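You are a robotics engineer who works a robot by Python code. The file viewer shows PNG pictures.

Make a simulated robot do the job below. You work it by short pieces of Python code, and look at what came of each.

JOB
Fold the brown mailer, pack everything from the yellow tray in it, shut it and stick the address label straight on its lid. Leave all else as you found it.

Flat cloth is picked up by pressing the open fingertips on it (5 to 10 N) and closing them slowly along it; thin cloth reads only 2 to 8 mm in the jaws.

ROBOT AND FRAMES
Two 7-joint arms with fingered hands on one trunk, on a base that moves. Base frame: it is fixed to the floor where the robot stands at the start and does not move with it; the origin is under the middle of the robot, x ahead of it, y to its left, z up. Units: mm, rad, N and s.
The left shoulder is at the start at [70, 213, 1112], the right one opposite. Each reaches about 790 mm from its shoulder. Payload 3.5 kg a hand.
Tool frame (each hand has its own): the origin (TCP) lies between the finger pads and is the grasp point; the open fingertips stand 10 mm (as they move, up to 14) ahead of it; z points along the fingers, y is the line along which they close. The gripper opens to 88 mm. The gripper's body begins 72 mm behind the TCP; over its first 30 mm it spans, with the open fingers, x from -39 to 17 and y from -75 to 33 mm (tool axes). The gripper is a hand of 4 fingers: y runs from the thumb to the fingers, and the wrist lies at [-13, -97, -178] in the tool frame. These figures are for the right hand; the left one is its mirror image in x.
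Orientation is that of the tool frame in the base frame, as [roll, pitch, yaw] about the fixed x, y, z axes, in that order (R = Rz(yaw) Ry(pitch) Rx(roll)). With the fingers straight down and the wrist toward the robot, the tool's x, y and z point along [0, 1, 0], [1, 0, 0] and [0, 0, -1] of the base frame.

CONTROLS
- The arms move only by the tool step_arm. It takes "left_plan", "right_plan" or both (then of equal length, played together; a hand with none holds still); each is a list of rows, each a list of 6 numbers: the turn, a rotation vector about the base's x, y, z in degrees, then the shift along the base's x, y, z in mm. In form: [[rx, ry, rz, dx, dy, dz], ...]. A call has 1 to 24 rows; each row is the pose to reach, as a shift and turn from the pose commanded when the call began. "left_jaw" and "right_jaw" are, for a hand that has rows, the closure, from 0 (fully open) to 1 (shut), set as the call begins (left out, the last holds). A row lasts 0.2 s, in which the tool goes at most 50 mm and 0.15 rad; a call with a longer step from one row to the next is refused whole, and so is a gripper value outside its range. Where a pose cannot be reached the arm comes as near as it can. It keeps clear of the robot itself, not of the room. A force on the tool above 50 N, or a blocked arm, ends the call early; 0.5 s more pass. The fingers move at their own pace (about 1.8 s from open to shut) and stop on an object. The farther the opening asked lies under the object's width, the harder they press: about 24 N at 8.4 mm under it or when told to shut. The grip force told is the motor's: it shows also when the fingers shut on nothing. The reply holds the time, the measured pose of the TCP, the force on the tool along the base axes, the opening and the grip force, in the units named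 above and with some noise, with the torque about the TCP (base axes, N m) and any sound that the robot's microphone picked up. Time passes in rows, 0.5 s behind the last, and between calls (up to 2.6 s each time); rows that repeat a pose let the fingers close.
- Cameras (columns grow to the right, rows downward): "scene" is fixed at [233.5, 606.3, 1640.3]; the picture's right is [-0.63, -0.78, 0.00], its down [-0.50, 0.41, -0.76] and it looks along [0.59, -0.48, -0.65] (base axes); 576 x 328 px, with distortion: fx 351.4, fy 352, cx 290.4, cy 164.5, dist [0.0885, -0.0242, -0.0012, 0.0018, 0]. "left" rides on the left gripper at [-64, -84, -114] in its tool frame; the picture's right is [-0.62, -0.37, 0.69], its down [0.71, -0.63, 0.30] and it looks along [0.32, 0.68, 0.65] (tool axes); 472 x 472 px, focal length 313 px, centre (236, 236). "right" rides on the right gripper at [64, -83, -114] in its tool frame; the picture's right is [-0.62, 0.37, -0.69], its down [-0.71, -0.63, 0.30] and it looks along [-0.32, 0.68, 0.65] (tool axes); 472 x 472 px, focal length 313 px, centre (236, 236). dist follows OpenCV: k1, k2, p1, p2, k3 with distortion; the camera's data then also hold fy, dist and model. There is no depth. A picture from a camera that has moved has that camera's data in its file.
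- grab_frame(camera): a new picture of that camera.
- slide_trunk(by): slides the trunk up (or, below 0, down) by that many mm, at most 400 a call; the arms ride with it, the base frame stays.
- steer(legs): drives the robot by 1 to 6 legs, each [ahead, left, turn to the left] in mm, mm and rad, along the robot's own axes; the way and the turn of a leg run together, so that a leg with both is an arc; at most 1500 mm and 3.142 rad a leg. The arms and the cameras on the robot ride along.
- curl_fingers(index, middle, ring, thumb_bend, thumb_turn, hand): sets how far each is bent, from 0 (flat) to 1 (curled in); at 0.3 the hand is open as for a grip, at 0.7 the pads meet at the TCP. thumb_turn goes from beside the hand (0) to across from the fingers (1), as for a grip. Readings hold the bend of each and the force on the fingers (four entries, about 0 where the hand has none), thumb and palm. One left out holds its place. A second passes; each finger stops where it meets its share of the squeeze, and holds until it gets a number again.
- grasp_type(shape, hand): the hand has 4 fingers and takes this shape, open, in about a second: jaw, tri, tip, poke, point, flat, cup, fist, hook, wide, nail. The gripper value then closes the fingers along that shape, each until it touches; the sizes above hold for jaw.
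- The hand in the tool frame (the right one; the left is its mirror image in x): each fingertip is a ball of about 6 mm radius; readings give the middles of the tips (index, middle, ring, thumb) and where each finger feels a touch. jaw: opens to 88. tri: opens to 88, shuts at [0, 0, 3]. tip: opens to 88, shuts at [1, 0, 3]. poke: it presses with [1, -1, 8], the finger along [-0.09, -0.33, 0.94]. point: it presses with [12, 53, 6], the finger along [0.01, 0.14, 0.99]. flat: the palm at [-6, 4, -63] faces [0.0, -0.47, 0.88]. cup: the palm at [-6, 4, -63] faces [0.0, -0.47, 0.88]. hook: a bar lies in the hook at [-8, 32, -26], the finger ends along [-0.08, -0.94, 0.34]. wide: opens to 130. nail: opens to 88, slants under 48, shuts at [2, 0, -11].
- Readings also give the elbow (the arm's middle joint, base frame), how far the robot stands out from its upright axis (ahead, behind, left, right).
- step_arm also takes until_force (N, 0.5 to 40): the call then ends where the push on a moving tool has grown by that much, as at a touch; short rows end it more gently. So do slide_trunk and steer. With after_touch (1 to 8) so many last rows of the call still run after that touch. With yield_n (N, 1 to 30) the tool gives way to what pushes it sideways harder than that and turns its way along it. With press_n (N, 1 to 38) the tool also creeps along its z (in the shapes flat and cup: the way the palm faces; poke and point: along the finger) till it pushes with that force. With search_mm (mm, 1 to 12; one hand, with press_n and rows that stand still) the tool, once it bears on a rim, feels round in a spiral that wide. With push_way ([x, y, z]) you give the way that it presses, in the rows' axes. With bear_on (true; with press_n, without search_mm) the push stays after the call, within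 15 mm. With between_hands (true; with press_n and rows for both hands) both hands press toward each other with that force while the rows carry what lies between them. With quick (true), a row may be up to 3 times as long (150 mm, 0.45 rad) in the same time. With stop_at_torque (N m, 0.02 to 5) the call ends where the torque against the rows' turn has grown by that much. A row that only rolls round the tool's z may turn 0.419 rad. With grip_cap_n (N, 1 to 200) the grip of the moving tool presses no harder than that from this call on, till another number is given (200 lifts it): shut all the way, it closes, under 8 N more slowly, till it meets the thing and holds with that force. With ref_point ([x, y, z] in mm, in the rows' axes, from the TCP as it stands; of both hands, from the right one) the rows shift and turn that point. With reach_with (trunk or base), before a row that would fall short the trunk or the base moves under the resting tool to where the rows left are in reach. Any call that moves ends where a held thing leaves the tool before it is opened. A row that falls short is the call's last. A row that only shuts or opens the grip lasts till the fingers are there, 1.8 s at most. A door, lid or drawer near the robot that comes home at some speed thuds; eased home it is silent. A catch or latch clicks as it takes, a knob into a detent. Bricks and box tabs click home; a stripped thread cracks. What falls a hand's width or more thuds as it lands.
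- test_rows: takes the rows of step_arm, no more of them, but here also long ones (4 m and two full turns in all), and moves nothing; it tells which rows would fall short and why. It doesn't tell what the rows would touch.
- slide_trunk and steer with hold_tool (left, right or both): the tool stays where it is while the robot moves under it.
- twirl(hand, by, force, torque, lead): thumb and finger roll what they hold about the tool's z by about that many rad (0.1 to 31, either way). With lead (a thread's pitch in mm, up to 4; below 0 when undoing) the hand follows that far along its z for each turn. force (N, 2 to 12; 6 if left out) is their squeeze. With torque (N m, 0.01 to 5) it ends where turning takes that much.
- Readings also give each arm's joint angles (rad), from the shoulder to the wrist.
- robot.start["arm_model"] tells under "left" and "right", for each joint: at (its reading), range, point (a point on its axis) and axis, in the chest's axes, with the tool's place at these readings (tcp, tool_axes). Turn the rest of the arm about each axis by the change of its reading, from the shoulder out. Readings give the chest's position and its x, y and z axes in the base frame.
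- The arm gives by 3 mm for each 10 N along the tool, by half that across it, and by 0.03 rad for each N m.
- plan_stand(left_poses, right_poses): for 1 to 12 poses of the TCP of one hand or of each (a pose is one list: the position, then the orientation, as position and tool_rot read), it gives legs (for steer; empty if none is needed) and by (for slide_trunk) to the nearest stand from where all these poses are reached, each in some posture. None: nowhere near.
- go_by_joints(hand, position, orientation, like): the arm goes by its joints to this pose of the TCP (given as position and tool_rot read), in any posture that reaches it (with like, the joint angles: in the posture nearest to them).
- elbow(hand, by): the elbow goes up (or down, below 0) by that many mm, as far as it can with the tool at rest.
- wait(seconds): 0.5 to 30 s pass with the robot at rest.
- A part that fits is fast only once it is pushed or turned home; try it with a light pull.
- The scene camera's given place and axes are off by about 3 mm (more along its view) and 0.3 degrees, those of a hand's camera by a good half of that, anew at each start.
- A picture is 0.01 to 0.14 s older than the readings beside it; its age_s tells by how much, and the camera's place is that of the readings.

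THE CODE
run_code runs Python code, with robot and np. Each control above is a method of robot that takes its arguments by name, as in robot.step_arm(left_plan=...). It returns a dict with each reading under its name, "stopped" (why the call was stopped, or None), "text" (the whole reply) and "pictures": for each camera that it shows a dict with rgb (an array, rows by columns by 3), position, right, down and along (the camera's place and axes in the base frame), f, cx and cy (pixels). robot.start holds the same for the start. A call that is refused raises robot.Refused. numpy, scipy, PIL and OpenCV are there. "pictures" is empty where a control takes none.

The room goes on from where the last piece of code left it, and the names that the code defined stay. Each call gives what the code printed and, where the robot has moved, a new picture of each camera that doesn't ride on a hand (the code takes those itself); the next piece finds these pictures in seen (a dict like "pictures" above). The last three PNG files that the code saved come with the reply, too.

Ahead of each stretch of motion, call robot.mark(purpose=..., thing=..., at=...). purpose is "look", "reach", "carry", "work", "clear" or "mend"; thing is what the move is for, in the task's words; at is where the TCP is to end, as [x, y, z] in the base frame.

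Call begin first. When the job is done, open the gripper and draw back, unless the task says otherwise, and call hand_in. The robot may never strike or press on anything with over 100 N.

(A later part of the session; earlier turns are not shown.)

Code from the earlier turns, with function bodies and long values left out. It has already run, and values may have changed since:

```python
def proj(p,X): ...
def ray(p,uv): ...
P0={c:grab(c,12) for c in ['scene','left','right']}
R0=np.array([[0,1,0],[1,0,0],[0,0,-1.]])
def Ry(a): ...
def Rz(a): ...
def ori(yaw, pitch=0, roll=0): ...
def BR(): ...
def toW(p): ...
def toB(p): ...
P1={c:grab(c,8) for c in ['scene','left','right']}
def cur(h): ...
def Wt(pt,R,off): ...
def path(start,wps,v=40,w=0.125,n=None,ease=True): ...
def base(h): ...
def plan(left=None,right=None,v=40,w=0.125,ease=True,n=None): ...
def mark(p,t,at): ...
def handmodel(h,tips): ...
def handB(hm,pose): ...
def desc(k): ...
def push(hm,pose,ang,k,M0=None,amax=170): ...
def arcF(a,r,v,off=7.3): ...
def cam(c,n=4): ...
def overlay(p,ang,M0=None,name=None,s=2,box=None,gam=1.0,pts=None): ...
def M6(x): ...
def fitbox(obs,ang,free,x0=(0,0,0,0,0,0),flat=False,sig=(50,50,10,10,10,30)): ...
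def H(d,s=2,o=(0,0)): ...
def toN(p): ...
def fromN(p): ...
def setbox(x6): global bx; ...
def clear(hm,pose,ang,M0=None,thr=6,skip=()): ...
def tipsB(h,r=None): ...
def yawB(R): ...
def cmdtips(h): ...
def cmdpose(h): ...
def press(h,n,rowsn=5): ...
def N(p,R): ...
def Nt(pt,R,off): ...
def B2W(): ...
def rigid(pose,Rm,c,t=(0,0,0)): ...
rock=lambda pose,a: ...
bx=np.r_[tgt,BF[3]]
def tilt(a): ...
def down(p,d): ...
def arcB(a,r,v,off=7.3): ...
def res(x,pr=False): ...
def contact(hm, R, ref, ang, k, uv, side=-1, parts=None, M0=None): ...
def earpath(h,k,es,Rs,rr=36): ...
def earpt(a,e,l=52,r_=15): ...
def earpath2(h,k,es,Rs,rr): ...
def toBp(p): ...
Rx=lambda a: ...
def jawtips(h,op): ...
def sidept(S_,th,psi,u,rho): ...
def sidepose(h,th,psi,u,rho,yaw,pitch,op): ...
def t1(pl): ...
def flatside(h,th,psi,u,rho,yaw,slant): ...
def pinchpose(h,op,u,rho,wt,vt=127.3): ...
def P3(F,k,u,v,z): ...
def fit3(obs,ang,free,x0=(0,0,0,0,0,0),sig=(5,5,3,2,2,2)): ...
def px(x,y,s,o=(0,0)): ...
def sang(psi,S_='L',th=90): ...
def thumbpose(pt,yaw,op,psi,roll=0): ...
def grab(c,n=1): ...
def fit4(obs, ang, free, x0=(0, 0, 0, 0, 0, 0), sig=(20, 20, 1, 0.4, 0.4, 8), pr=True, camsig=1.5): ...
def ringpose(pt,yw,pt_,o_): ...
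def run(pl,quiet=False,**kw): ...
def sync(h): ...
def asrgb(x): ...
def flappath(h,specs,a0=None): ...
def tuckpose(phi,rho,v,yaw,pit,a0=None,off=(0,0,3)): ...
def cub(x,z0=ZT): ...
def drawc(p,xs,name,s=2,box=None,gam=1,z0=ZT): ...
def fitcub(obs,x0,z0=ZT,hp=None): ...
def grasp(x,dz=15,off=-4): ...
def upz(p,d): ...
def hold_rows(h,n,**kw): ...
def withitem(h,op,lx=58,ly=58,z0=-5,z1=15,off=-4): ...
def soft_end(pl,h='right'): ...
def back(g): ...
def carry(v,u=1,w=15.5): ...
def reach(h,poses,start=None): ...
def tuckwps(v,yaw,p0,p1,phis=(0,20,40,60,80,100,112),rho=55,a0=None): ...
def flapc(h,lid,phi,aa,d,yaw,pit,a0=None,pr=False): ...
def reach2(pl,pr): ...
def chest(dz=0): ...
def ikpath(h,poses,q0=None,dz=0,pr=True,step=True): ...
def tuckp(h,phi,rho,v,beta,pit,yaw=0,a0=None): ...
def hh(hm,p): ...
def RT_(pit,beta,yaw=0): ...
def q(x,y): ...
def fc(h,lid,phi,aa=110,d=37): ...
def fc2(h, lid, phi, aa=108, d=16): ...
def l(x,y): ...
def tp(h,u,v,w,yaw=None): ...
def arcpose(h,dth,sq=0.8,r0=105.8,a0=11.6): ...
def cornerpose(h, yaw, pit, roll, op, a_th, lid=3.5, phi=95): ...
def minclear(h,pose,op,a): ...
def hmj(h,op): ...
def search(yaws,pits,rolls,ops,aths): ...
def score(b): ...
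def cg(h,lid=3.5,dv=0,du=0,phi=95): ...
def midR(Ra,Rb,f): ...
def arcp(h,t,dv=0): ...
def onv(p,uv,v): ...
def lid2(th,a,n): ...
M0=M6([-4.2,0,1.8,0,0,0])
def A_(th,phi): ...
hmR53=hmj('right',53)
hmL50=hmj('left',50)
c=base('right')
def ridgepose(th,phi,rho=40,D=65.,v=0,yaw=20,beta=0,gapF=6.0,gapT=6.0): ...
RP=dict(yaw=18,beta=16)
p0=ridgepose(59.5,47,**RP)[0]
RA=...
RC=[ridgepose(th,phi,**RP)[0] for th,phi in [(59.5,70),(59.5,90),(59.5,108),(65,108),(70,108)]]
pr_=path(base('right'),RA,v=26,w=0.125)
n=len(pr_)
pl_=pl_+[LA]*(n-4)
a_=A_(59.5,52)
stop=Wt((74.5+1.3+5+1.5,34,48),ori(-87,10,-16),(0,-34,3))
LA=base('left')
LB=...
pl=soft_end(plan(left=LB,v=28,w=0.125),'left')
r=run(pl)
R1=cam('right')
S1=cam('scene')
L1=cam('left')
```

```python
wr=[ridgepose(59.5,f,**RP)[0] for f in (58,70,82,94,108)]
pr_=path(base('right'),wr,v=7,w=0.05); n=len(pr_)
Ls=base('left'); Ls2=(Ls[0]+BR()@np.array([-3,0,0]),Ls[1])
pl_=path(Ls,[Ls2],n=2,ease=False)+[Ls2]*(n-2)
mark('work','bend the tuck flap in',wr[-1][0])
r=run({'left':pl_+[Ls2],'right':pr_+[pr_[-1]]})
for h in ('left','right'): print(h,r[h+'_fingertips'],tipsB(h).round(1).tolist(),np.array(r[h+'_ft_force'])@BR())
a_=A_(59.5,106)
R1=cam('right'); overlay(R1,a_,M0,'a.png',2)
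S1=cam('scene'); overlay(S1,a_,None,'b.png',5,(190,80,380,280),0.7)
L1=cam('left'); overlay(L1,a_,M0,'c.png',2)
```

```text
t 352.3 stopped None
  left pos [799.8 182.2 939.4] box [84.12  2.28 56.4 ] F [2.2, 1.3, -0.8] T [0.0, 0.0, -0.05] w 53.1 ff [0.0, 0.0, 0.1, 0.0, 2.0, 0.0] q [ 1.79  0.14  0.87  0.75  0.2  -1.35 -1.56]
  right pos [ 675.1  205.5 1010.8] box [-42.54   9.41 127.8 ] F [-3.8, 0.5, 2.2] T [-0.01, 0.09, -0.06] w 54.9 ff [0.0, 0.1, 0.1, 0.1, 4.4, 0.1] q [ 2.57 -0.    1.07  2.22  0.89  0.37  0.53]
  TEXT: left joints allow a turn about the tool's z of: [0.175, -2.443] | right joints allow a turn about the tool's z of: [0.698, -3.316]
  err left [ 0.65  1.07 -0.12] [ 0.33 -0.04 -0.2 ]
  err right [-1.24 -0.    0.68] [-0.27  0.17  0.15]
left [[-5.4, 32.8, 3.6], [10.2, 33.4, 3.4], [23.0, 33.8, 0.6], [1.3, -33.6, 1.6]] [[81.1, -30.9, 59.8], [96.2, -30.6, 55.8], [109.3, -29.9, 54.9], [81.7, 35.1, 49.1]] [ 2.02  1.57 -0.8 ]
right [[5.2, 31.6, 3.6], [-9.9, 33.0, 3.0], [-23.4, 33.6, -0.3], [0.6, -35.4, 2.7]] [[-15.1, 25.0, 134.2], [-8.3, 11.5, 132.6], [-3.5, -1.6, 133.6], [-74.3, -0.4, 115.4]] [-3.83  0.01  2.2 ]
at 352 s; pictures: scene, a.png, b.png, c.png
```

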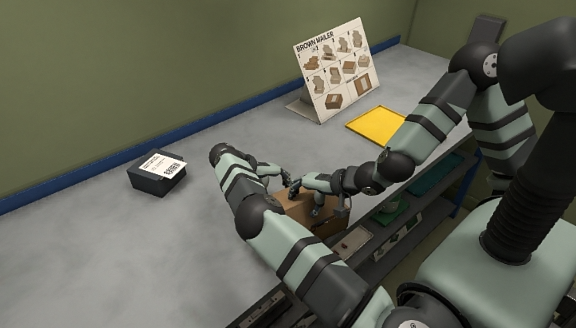

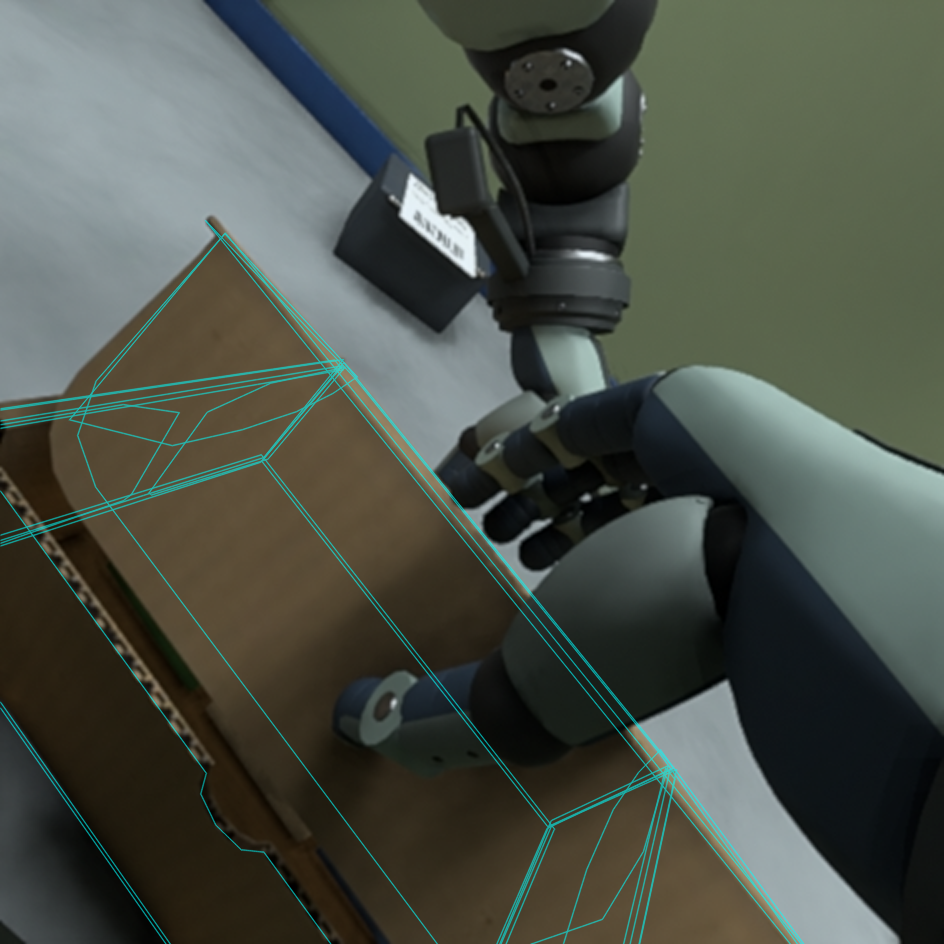

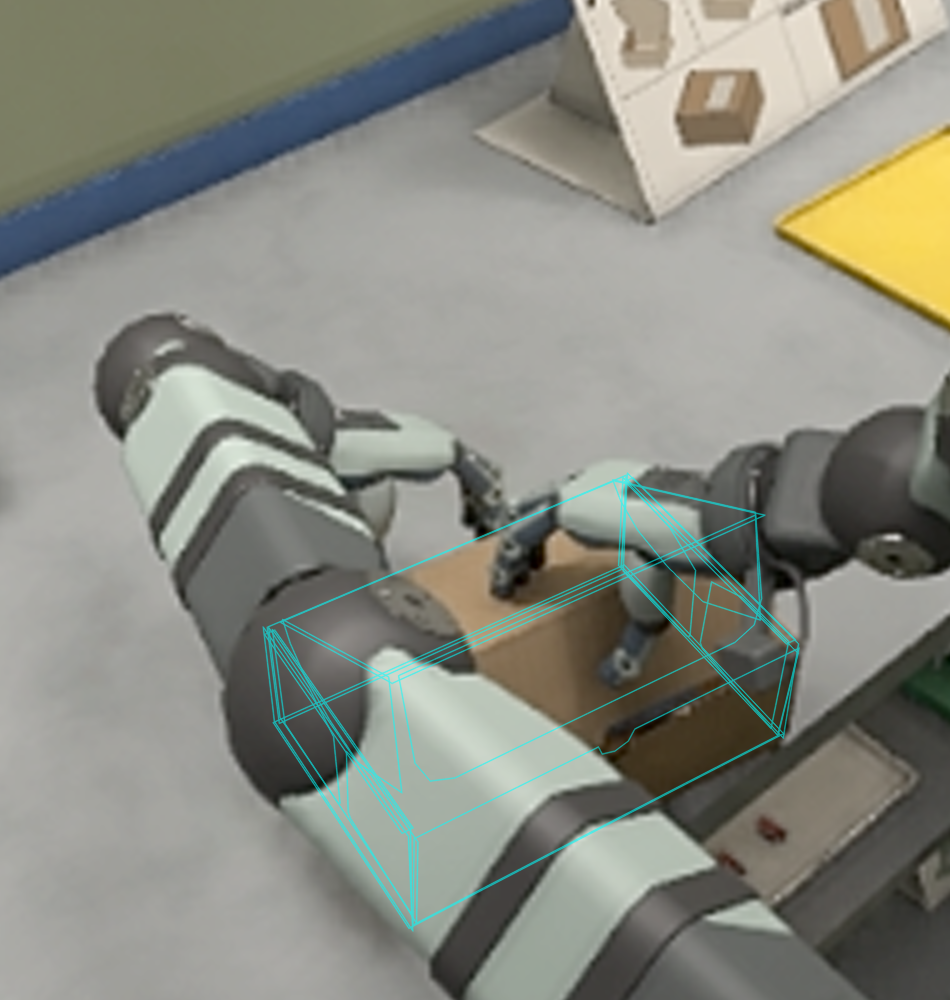

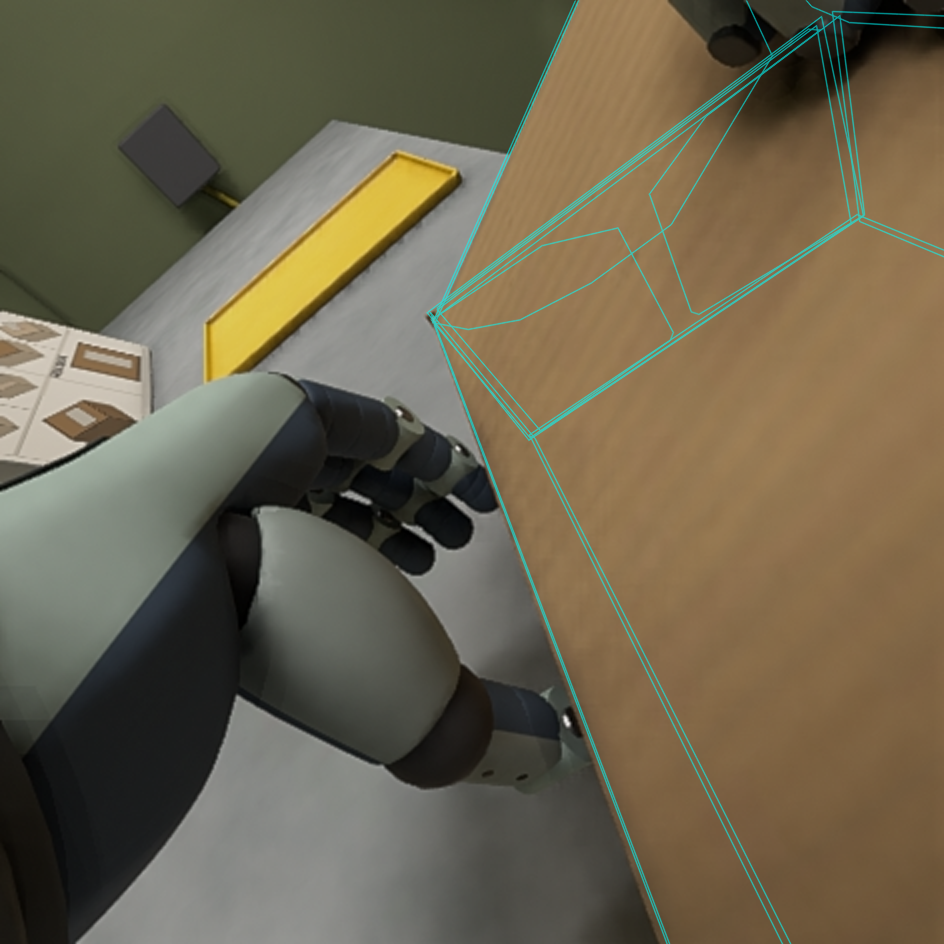

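```python
R1=cam('right',8); overlay(R1,None,None,'a.png',4,(0,90,230,472),0.55)
print(toB(R1['position']).round(0))
def online(p,uv):
    d=ray(p,uv)@BR(); c=toB(p['position']); return c,d
# planes through the camera that hold a v-parallel edge -> a line in (u,w)
def edge(p,uvs,nm):
    for uv in uvs:
        c,d=online(p,l(*uv)); sl=d[2]/d[0]; print(nm,'w at u=-82: %.1f, at -76: %.1f, at -70: %.1f, at -57: %.1f'%tuple(c[2]+sl*(u-c[0]) for u in (-82,-76,-70,-57)),'v at -76: %.0f'%(c[1]+d[1]/d[0]*(-76-c[0])))
edge(R1,[(100,553),(205,697),(317,848),(380,935)],'tip')
edge(R1,[(215,715),(300,840)],'tab')
edge(R1,[(30,500),(205,748),(335,925)],'wall top inner')
edge(R1,[(225,232),(400,452)],'ridge')
```

```text
[-166.   12.  224.]
tip w at u=-82: 88.7, at -76: 79.1, at -70: 69.4, at -57: 48.5 v at -76: 69
tip w at u=-82: 88.3, at -76: 78.6, at -70: 68.9, at -57: 47.9 v at -76: 25
tip w at u=-82: 88.4, at -76: 78.7, at -70: 69.1, at -57: 48.1 v at -76: -19
tip w at u=-82: 88.0, at -76: 78.3, at -70: 68.6, at -57: 47.6 v at -76: -43
tab w at u=-82: 87.3, at -76: 77.6, at -70: 67.8, at -57: 46.7 v at -76: 20
tab w at u=-82: 85.1, at -76: 75.2, at -70: 65.3, at -57: 43.9 v at -76: -15
wall top inner w at u=-82: 78.9, at -76: 68.6, at -70: 58.2, at -57: 35.8 v at -76: 93
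wall top inner w at u=-82: 76.7, at -76: 66.2, at -70: 55.6, at -57: 32.9 v at -76: 16
wall top inner w at u=-82: 76.8, at -76: 66.3, at -70: 55.8, at -57: 33.0 v at -76: -37
ridge w at u=-82: 170.0, at -76: 166.2, at -70: 162.3, at -57: 154.0 v at -76: 84
ridge w at u=-82: 169.6, at -76: 165.7, at -70: 161.8, at -57: 153.3 v at -76: 33
at 352 s; pictures: a.png
```

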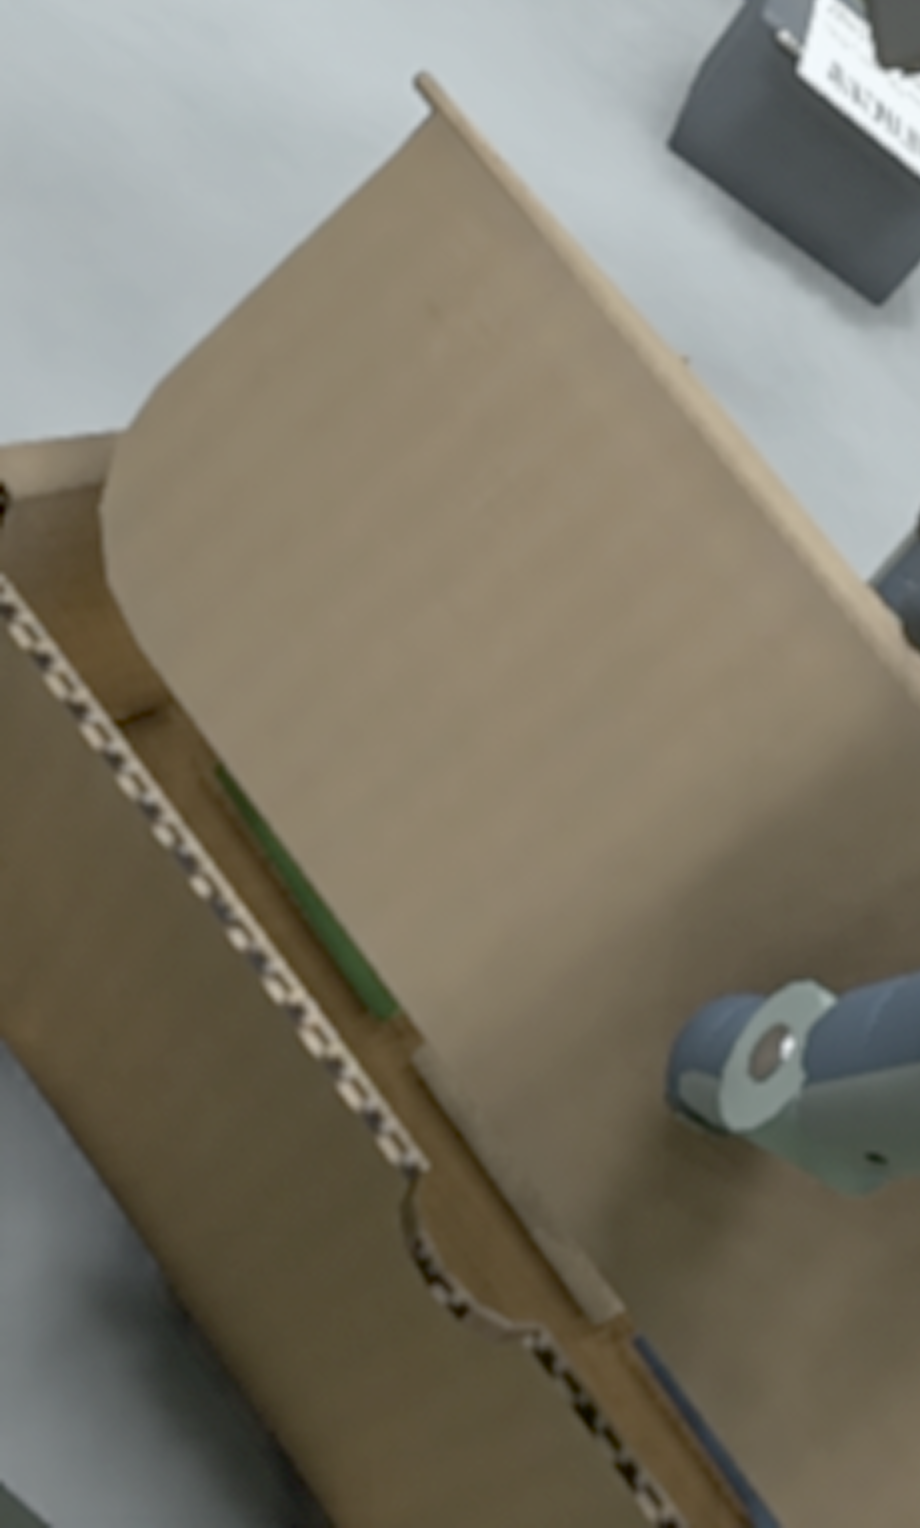

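```python
wr=[ridgepose(59.5,113,**RP)[0],ridgepose(60,117,**RP)[0],ridgepose(62.5,117,**RP)[0]]
pl=plan(right=wr,v=4.5,w=0.04,ease=False); print(t1(pl))
mark('work','bend the tuck flap in',wr[-1][0])
r=run(pl)
for h in ('left','right'): print(h,r[h+'_fingertips'],tipsB(h).round(1).tolist(),np.array(r[h+'_ft_force'])@BR())
a_=A_(62.5,106)
R1=cam('right'); overlay(R1,a_,M0,'a.png',2,None,0.7)
S1=cam('scene'); overlay(S1,None,None,'b.png',10,(280,170,370,260),0.7)
```

```text
(4, 'every row is in reach')
t 353.8 stopped None
  left pos [800.2 182.3 939.6] box [84.5   2.43 56.6 ] F [3.8, -1.0, -0.5] T [0.02, -0.04, -0.14] w 54.0 ff [0.0, 0.0, 0.0, 0.1, 2.9, 0.0] q [ 1.79  0.14  0.87  0.75  0.19 -1.35 -1.56]
  right pos [ 678.6  205.3 1003. ] box [-39.04   9.66 120.  ] F [-4.4, 1.2, 2.0] T [-0.01, 0.12, -0.07] w 51.8 ff [0.2, 0.0, 0.0, 0.0, 4.6, 0.0] q [ 2.55 -0.03  1.04  2.22  0.89  0.43  0.55]
  TEXT: right joints allow a turn about the tool's z of: [0.698, -3.142]
  err right [-1.88  0.25  1.52] [-0.12 -0.19  0.16]
left [[-5.4, 32.8, 3.6], [10.2, 33.4, 3.4], [23.0, 33.8, 0.6], [-0.1, -34.1, 2.9]] [[81.5, -30.7, 60.0], [96.6, -30.5, 56.0], [109.7, -29.8, 55.2], [80.4, 35.4, 48.3]] [ 3.9 -0.5 -0.5]
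right [[4.4, 33.9, 2.6], [-9.9, 33.0, 3.0], [-23.4, 33.6, -0.3], [-1.2, -33.1, 1.5]] [[-9.6, 24.9, 128.5], [-5.0, 11.7, 125.5], [-0.1, -1.3, 126.6], [-68.1, -1.4, 108.4]] [-4.52  0.63  2.  ]
at 354 s; pictures: scene, a.png, b.png
```

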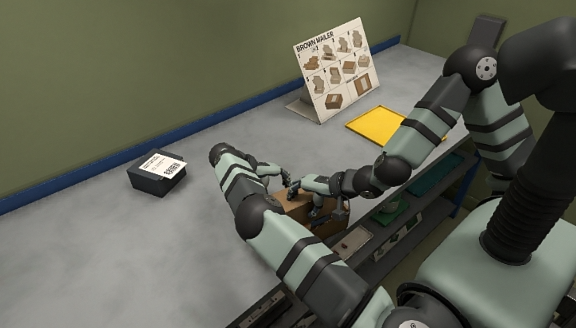

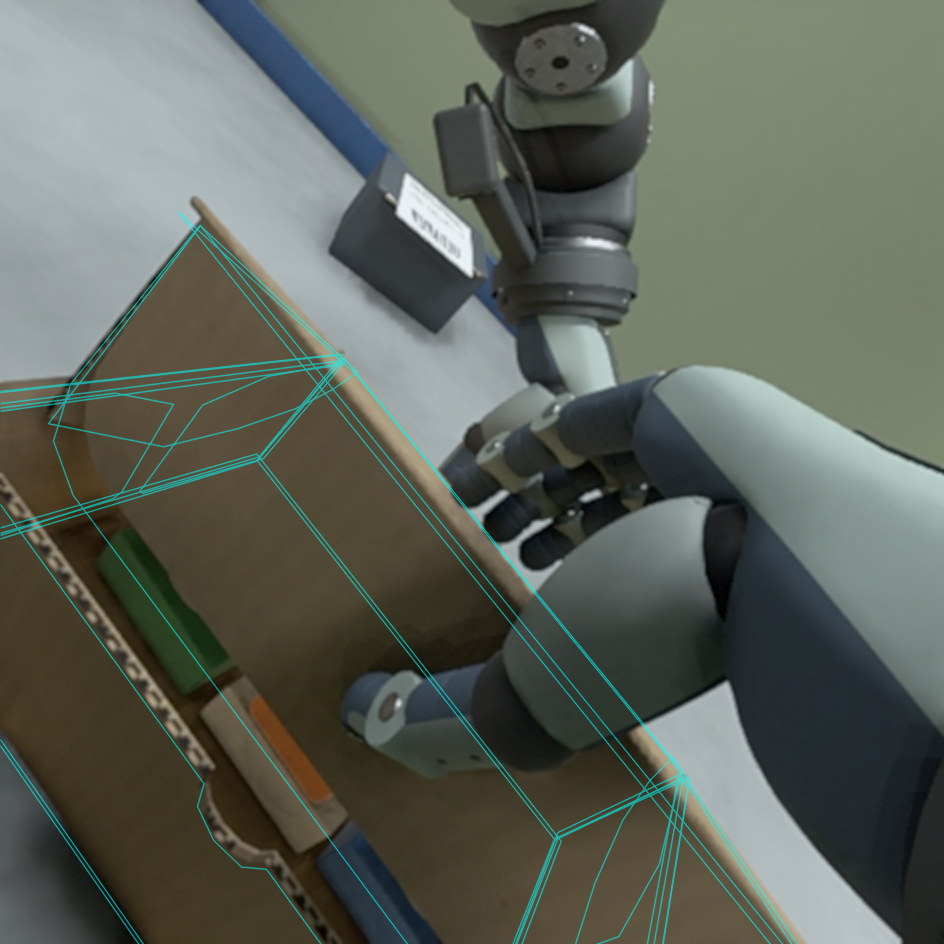

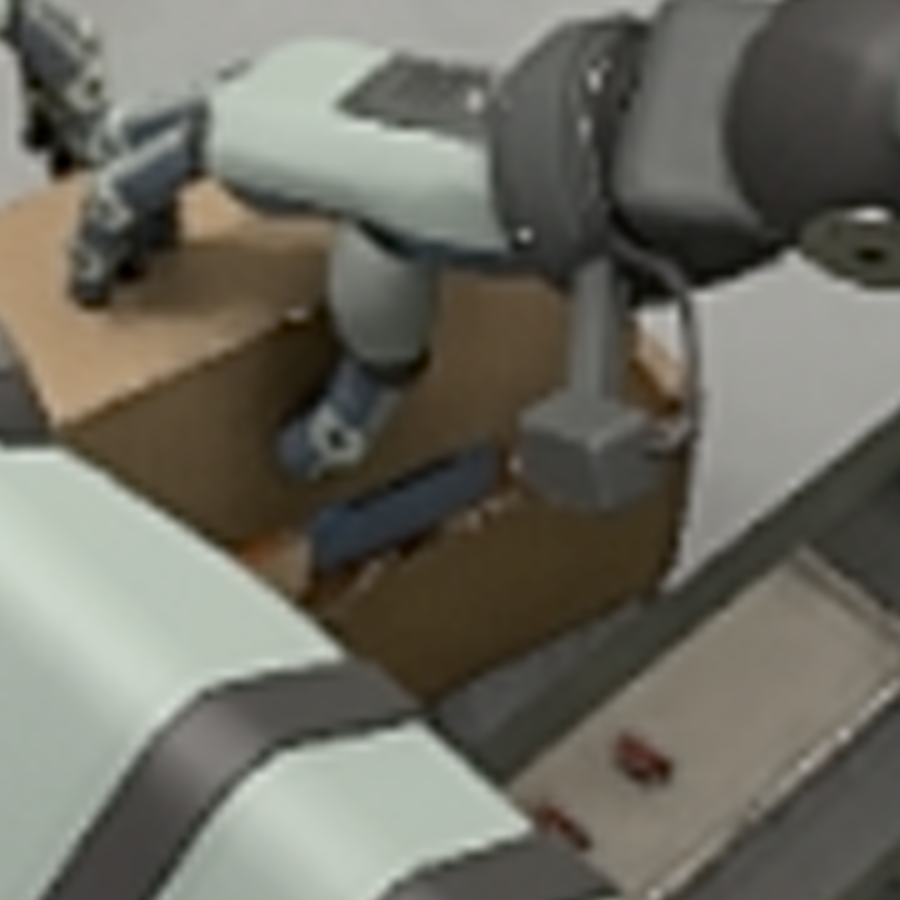

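```python
def lidpose(th,x,pit,yaw=18,beta=16,v=0,gap=6.0):
    Fw=lid2(th,-x,gap); R=Ry(-pit)@Rz(yaw)@Rx(beta)@R0
    p=Wt((Fw[0],0,Fw[1]),R,(0,32,3)); th_=toB(p[0]+p[1]@np.array([0,-33,3])); return p[0]+BR()@np.array([0,v-th_[1],0]),p[1]
q_=ridgepose(72,114,**RP); print(q_[1:],toB(lidpose(72,q_[2],q_[1])[0]-q_[0][0]+bx[:3]))
wr=[ridgepose(67,116,**RP)[0],q_[0],lidpose(73.5,46,15),lidpose(79,41,5),lidpose(86,40,-3)]
pl=plan(right=wr,v=7,w=0.06); print(t1(pl))
for p in pl['right']: print(toB(p[0]+np.array([[-9,33,3],[0,-33,3]])@p[1].T).round(0).tolist())
```

```text
(np.float64(28.689583679667077), np.float64(53.192752288174646), array([-71.4 ,  82.25])) [-0. -0.  0.]
(14, 'every row is in reach')
[[-5.0, 12.0, 122.0], [-67.0, 0.0, 102.0]]
[[-8.0, 12.0, 118.0], [-69.0, -0.0, 94.0]]
[[-10.0, 12.0, 114.0], [-70.0, -0.0, 87.0]]
[[-14.0, 12.0, 112.0], [-73.0, 0.0, 83.0]]
[[-16.0, 12.0, 112.0], [-77.0, 0.0, 87.0]]
[[-18.0, 12.0, 112.0], [-80.0, 0.0, 90.0]]
[[-19.0, 12.0, 111.0], [-82.0, 0.0, 93.0]]
[[-21.0, 12.0, 110.0], [-85.0, -0.0, 96.0]]
[[-24.0, 12.0, 108.0], [-88.0, -0.0, 97.0]]
[[-27.0, 12.0, 104.0], [-92.0, 0.0, 97.0]]
[[-29.0, 12.0, 101.0], [-94.0, -0.0, 97.0]]
[[-31.0, 12.0, 96.0], [-96.0, -0.0, 97.0]]
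[[-32.0, 12.0, 90.0], [-98.0, -0.0, 94.0]]
[[-33.0, 12.0, 87.0], [-98.0, 0.0, 93.0]]
at 354 s; pictures: scene
```

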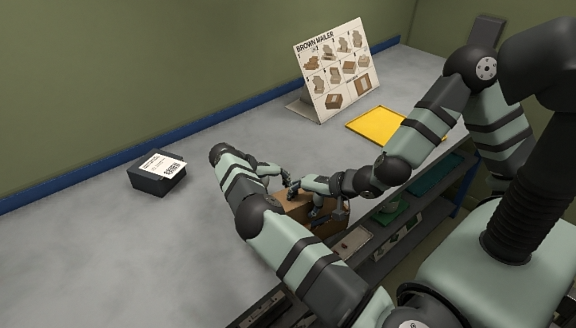

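```python
mark('work','tuck the flap in and press the lid shut',wr[-1][0])
r=run(pl)
for h in ('left','right'): print(h,r[h+'_fingertips'],tipsB(h).round(1).tolist(),np.array(r[h+'_ft_force'])@BR())
a_=A_(86,90)
R1=cam('right'); overlay(R1,None,M0,'a.png',2,None,0.7)
S1=cam('scene'); overlay(S1,None,None,'b.png',10,(280,170,370,260),0.7)
L1=cam('left'); overlay(L1,a_,M0,'c.png',2)
```

```text
t 357.1 stopped None
  left pos [800.  181.8 939.2] box [84.37  1.91 56.2 ] F [0.3, 0.5, 0.1] T [0.01, 0.01, 0.01] w 53.2 ff [0.0, 0.0, 0.1, 0.1, 0.1, 0.0] q [ 1.79  0.14  0.87  0.76  0.2  -1.35 -1.56]
  right pos [650.1 209.5 978.9] box [-67.85  10.17  95.9 ] F [1.0, -0.7, 3.4] T [-0.01, -0.08, 0.05] w 55.2 ff [0.1, 0.5, 1.7, 0.0, 0.0, 0.0] q [2.42 0.13 1.09 2.15 0.78 0.13 0.43]
  TEXT: right joints allow a turn about the tool's z of: [1.047, -3.665]
  err right [-1.55  0.76  1.71] [-0.1  -0.43  0.18]
left [[-5.4, 32.8, 3.6], [10.2, 33.4, 3.4], [23.0, 33.8, 0.6], [-0.1, -34.0, 2.8]] [[81.4, -31.2, 59.5], [96.5, -31.0, 55.5], [109.6, -30.2, 54.6], [80.2, 34.8, 48.2]] [0.23 0.53 0.1 ]
right [[4.9, 31.8, 3.1], [-8.8, 33.0, 3.2], [-22.5, 35.2, -0.6], [0.2, -33.6, 3.1]] [[-39.5, 25.4, 93.0], [-34.4, 13.3, 88.9], [-27.9, 0.4, 88.5], [-100.2, 0.7, 94.4]] [ 1.08 -0.57  3.4 ]
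at 357 s; pictures: scene, a.png, b.png, c.png
```

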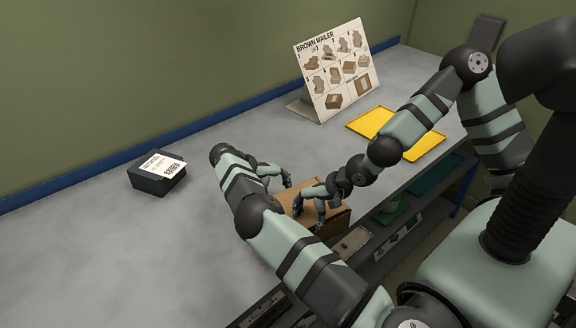

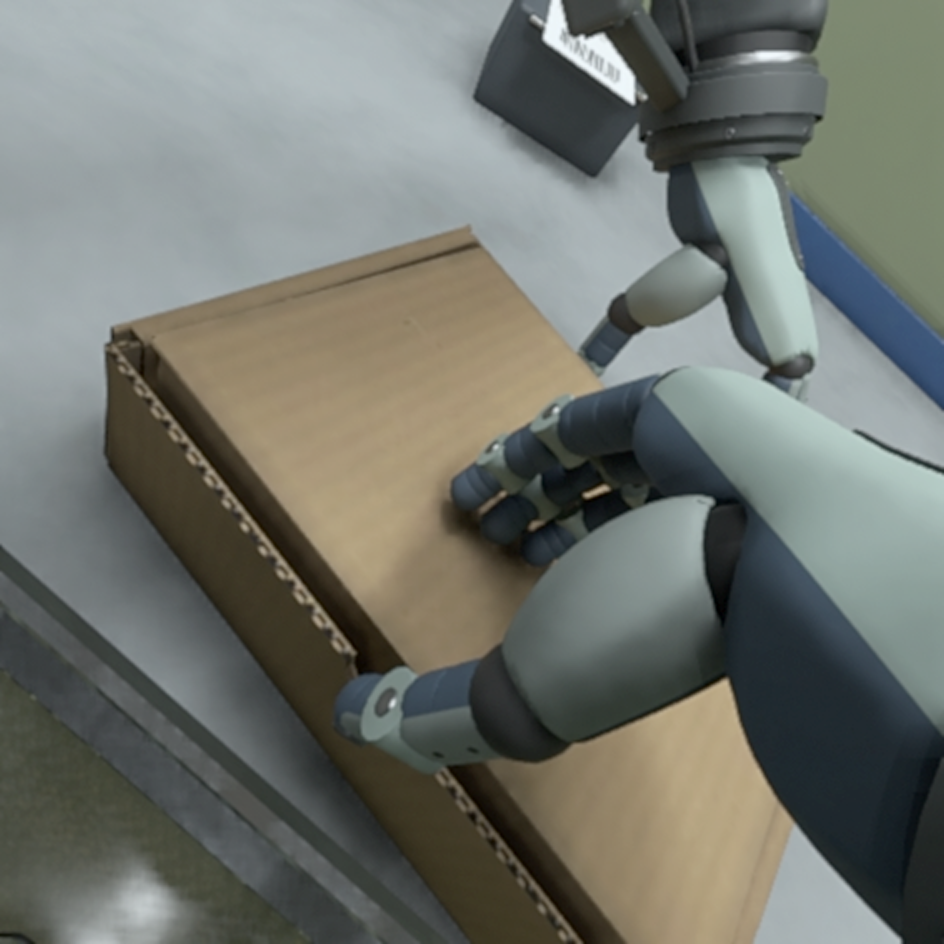

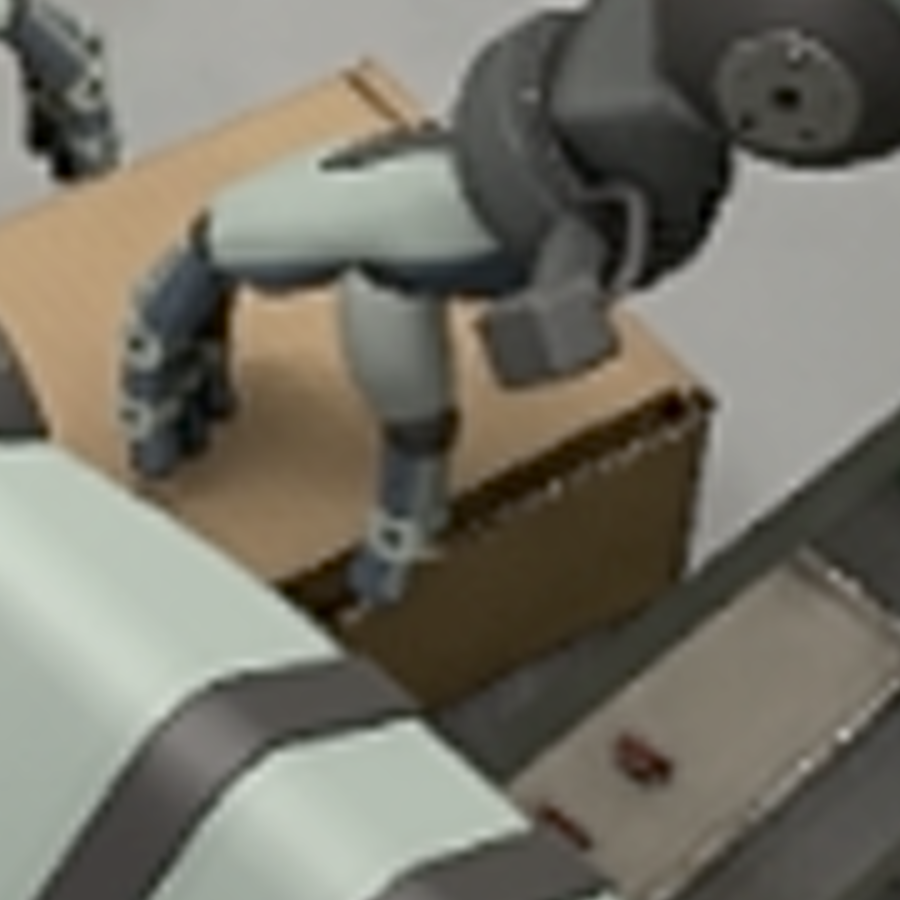

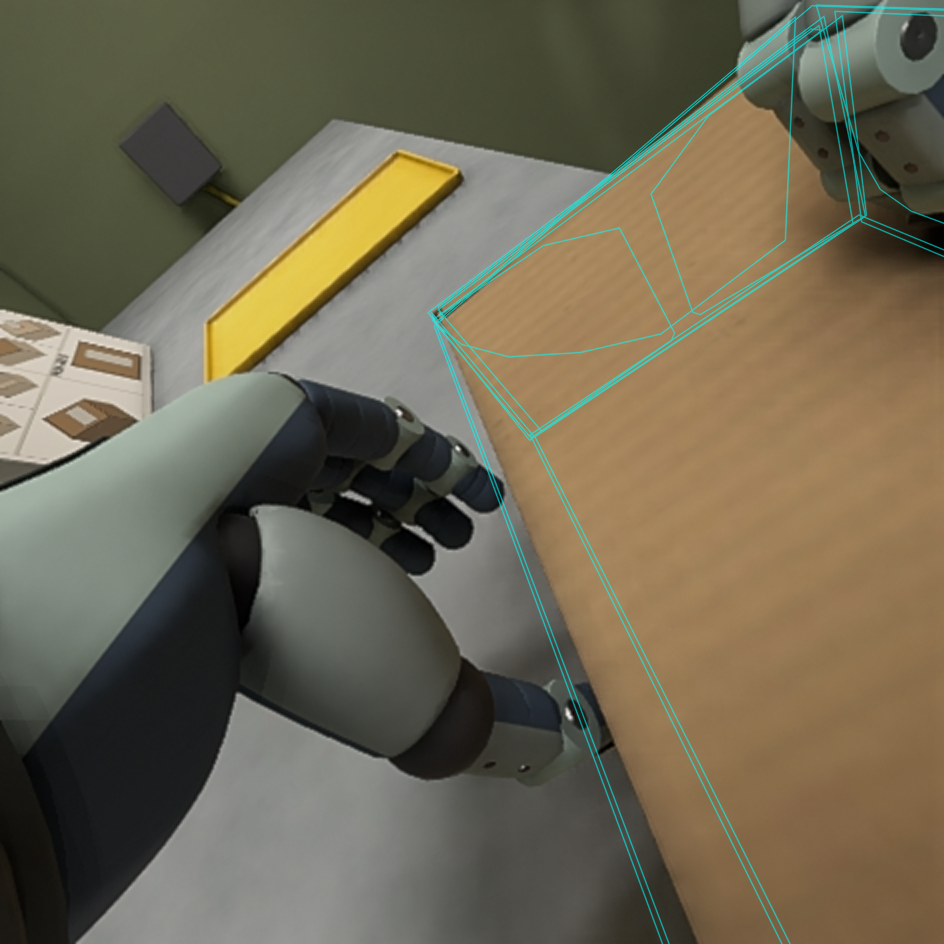

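```python
p=base('right'); pl={'right':[(p[0]+[0,0,-d],p[1]) for d in (2.5,5,7,9,10.5)]}
mark('work','press the lid shut',pl['right'][-1][0])
r=run(pl,until_force=6)
for h in ('right',): print(h,r[h+'_fingertips'],tipsB(h).round(1).tolist(),np.array(r[h+'_ft_force'])@BR())
R1=cam('right'); overlay(R1,None,M0,'a.png',2,None,0.7)
S1=cam('scene'); overlay(S1,None,None,'b.png',10,(280,170,370,260),0.7)
```

```text
t 358.4 stopped None
  left pos [799.  180.4 940. ] box [83.55  0.39 57.  ] F [0.9, 0.2, -0.1] T [0.01, 0.0, 0.02] w 53.2 ff [0.0, 0.0, 0.1, 0.0, 0.0, 0.1] q [ 1.79  0.14  0.87  0.76  0.2  -1.35 -1.56]
  right pos [650.6 209.4 969.9] box [-67.34  10.14  86.9 ] F [0.7, -1.2, 6.3] T [-0.15, -0.22, -0.04] w 55.6 ff [0.0, 0.0, 6.4, 0.0, 0.1, 0.1] q [2.39 0.13 1.09 2.15 0.79 0.17 0.42]
  TEXT: right joints allow a turn about the tool's z of: [1.222, -3.665]
  err right [-1.04  0.72  3.21] [-0.06 -0.65  0.11]
right [[4.9, 31.8, 3.1], [-8.8, 33.0, 3.2], [-22.1, 32.1, 0.4], [0.2, -33.6, 3.1]] [[-38.9, 25.3, 84.1], [-33.9, 13.2, 80.0], [-30.6, 0.0, 78.9], [-99.7, 0.7, 85.3]] [ 0.85 -1.1   6.3 ]
at 358 s; pictures: scene, a.png, b.png
```

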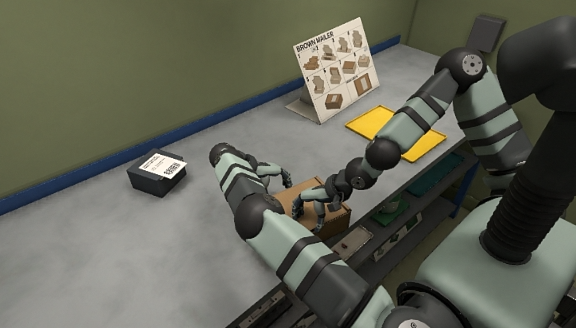

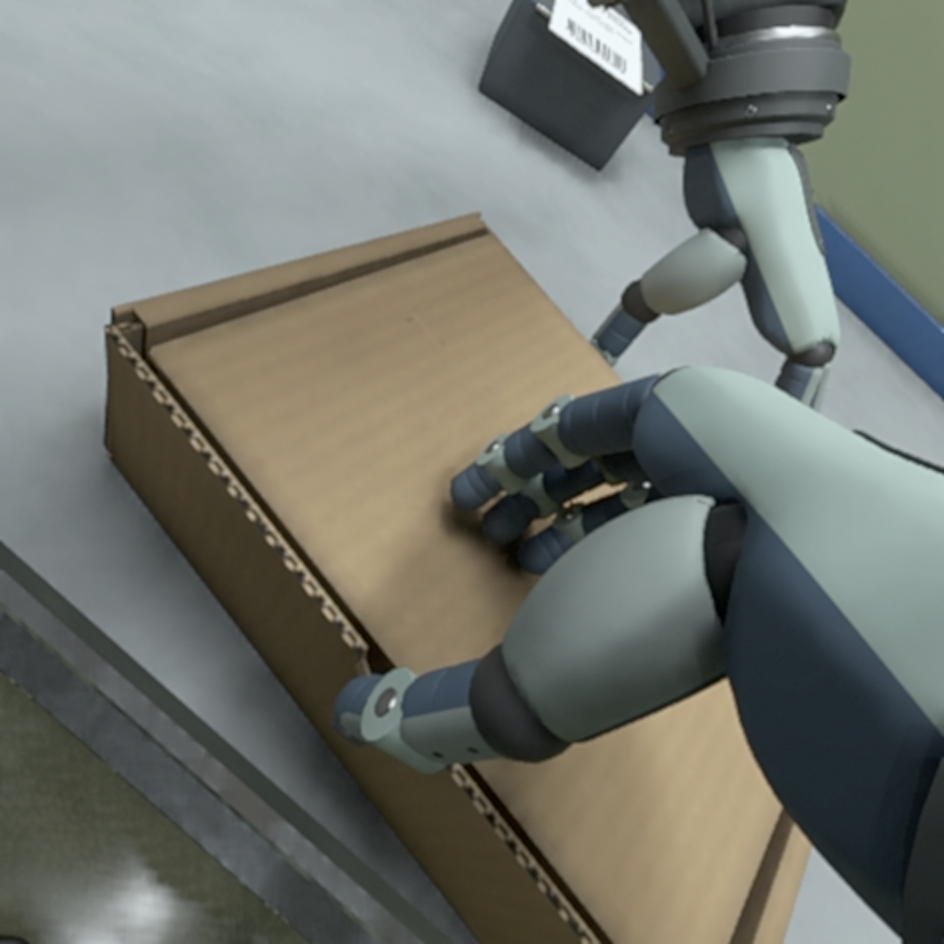

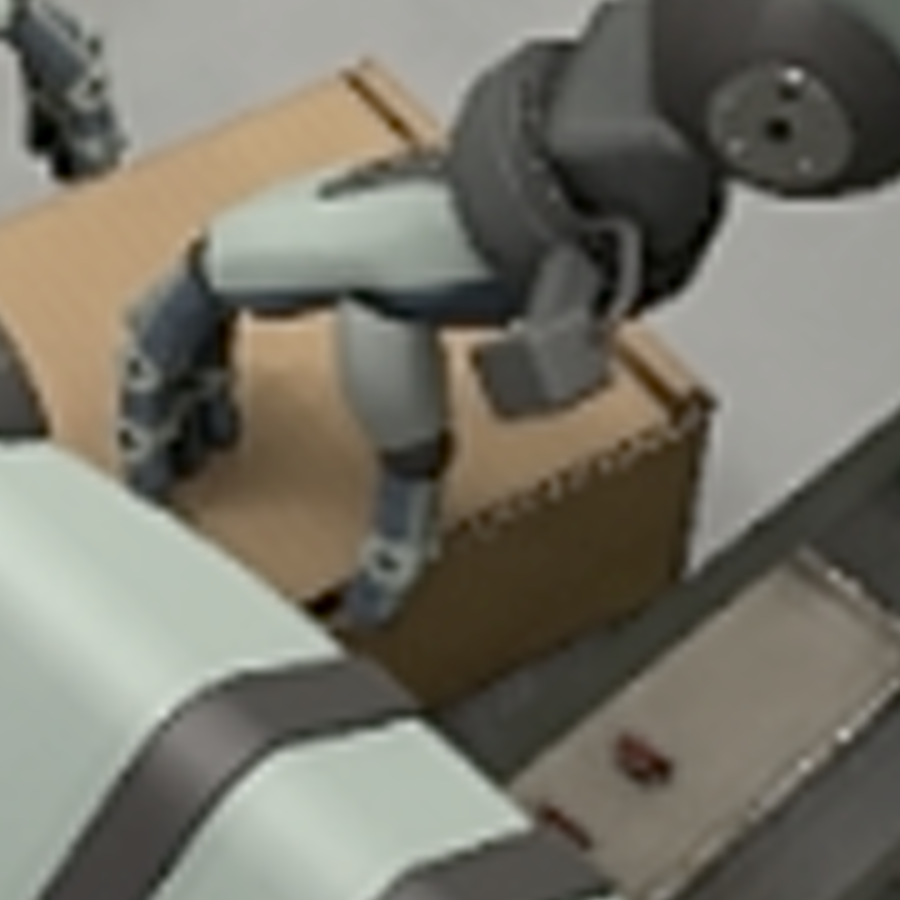

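```python
SD=cam('scene',16); RD=cam('right',10)
def cropD(p,name,s,half):
    c=proj(p,np.array([[1060,435,930.]]))[0]; x0,y0=int(c[0]-half),int(c[1]-half); x0=max(x0,0); y0=max(y0,0)
    overlay(p,None,None,name,s,(x0,y0,x0+2*half,y0+2*half),0.7); print(name,(x0,y0),s,p['position'].round(0))
cropD(SD,'a.png',12,42); cropD(P0['left'],'b.png',6,80); cropD(P1['left'],'c.png',6,80)
```

```text
a.png (112, 141) 12 [ 234.  604. 1639.]
b.png (27, 58) 6 [ 352.  192. 1120.]
c.png (87, 7) 6 [ 494.  334. 1122.]
at 358 s; pictures: a.png, b.png, c.png
```

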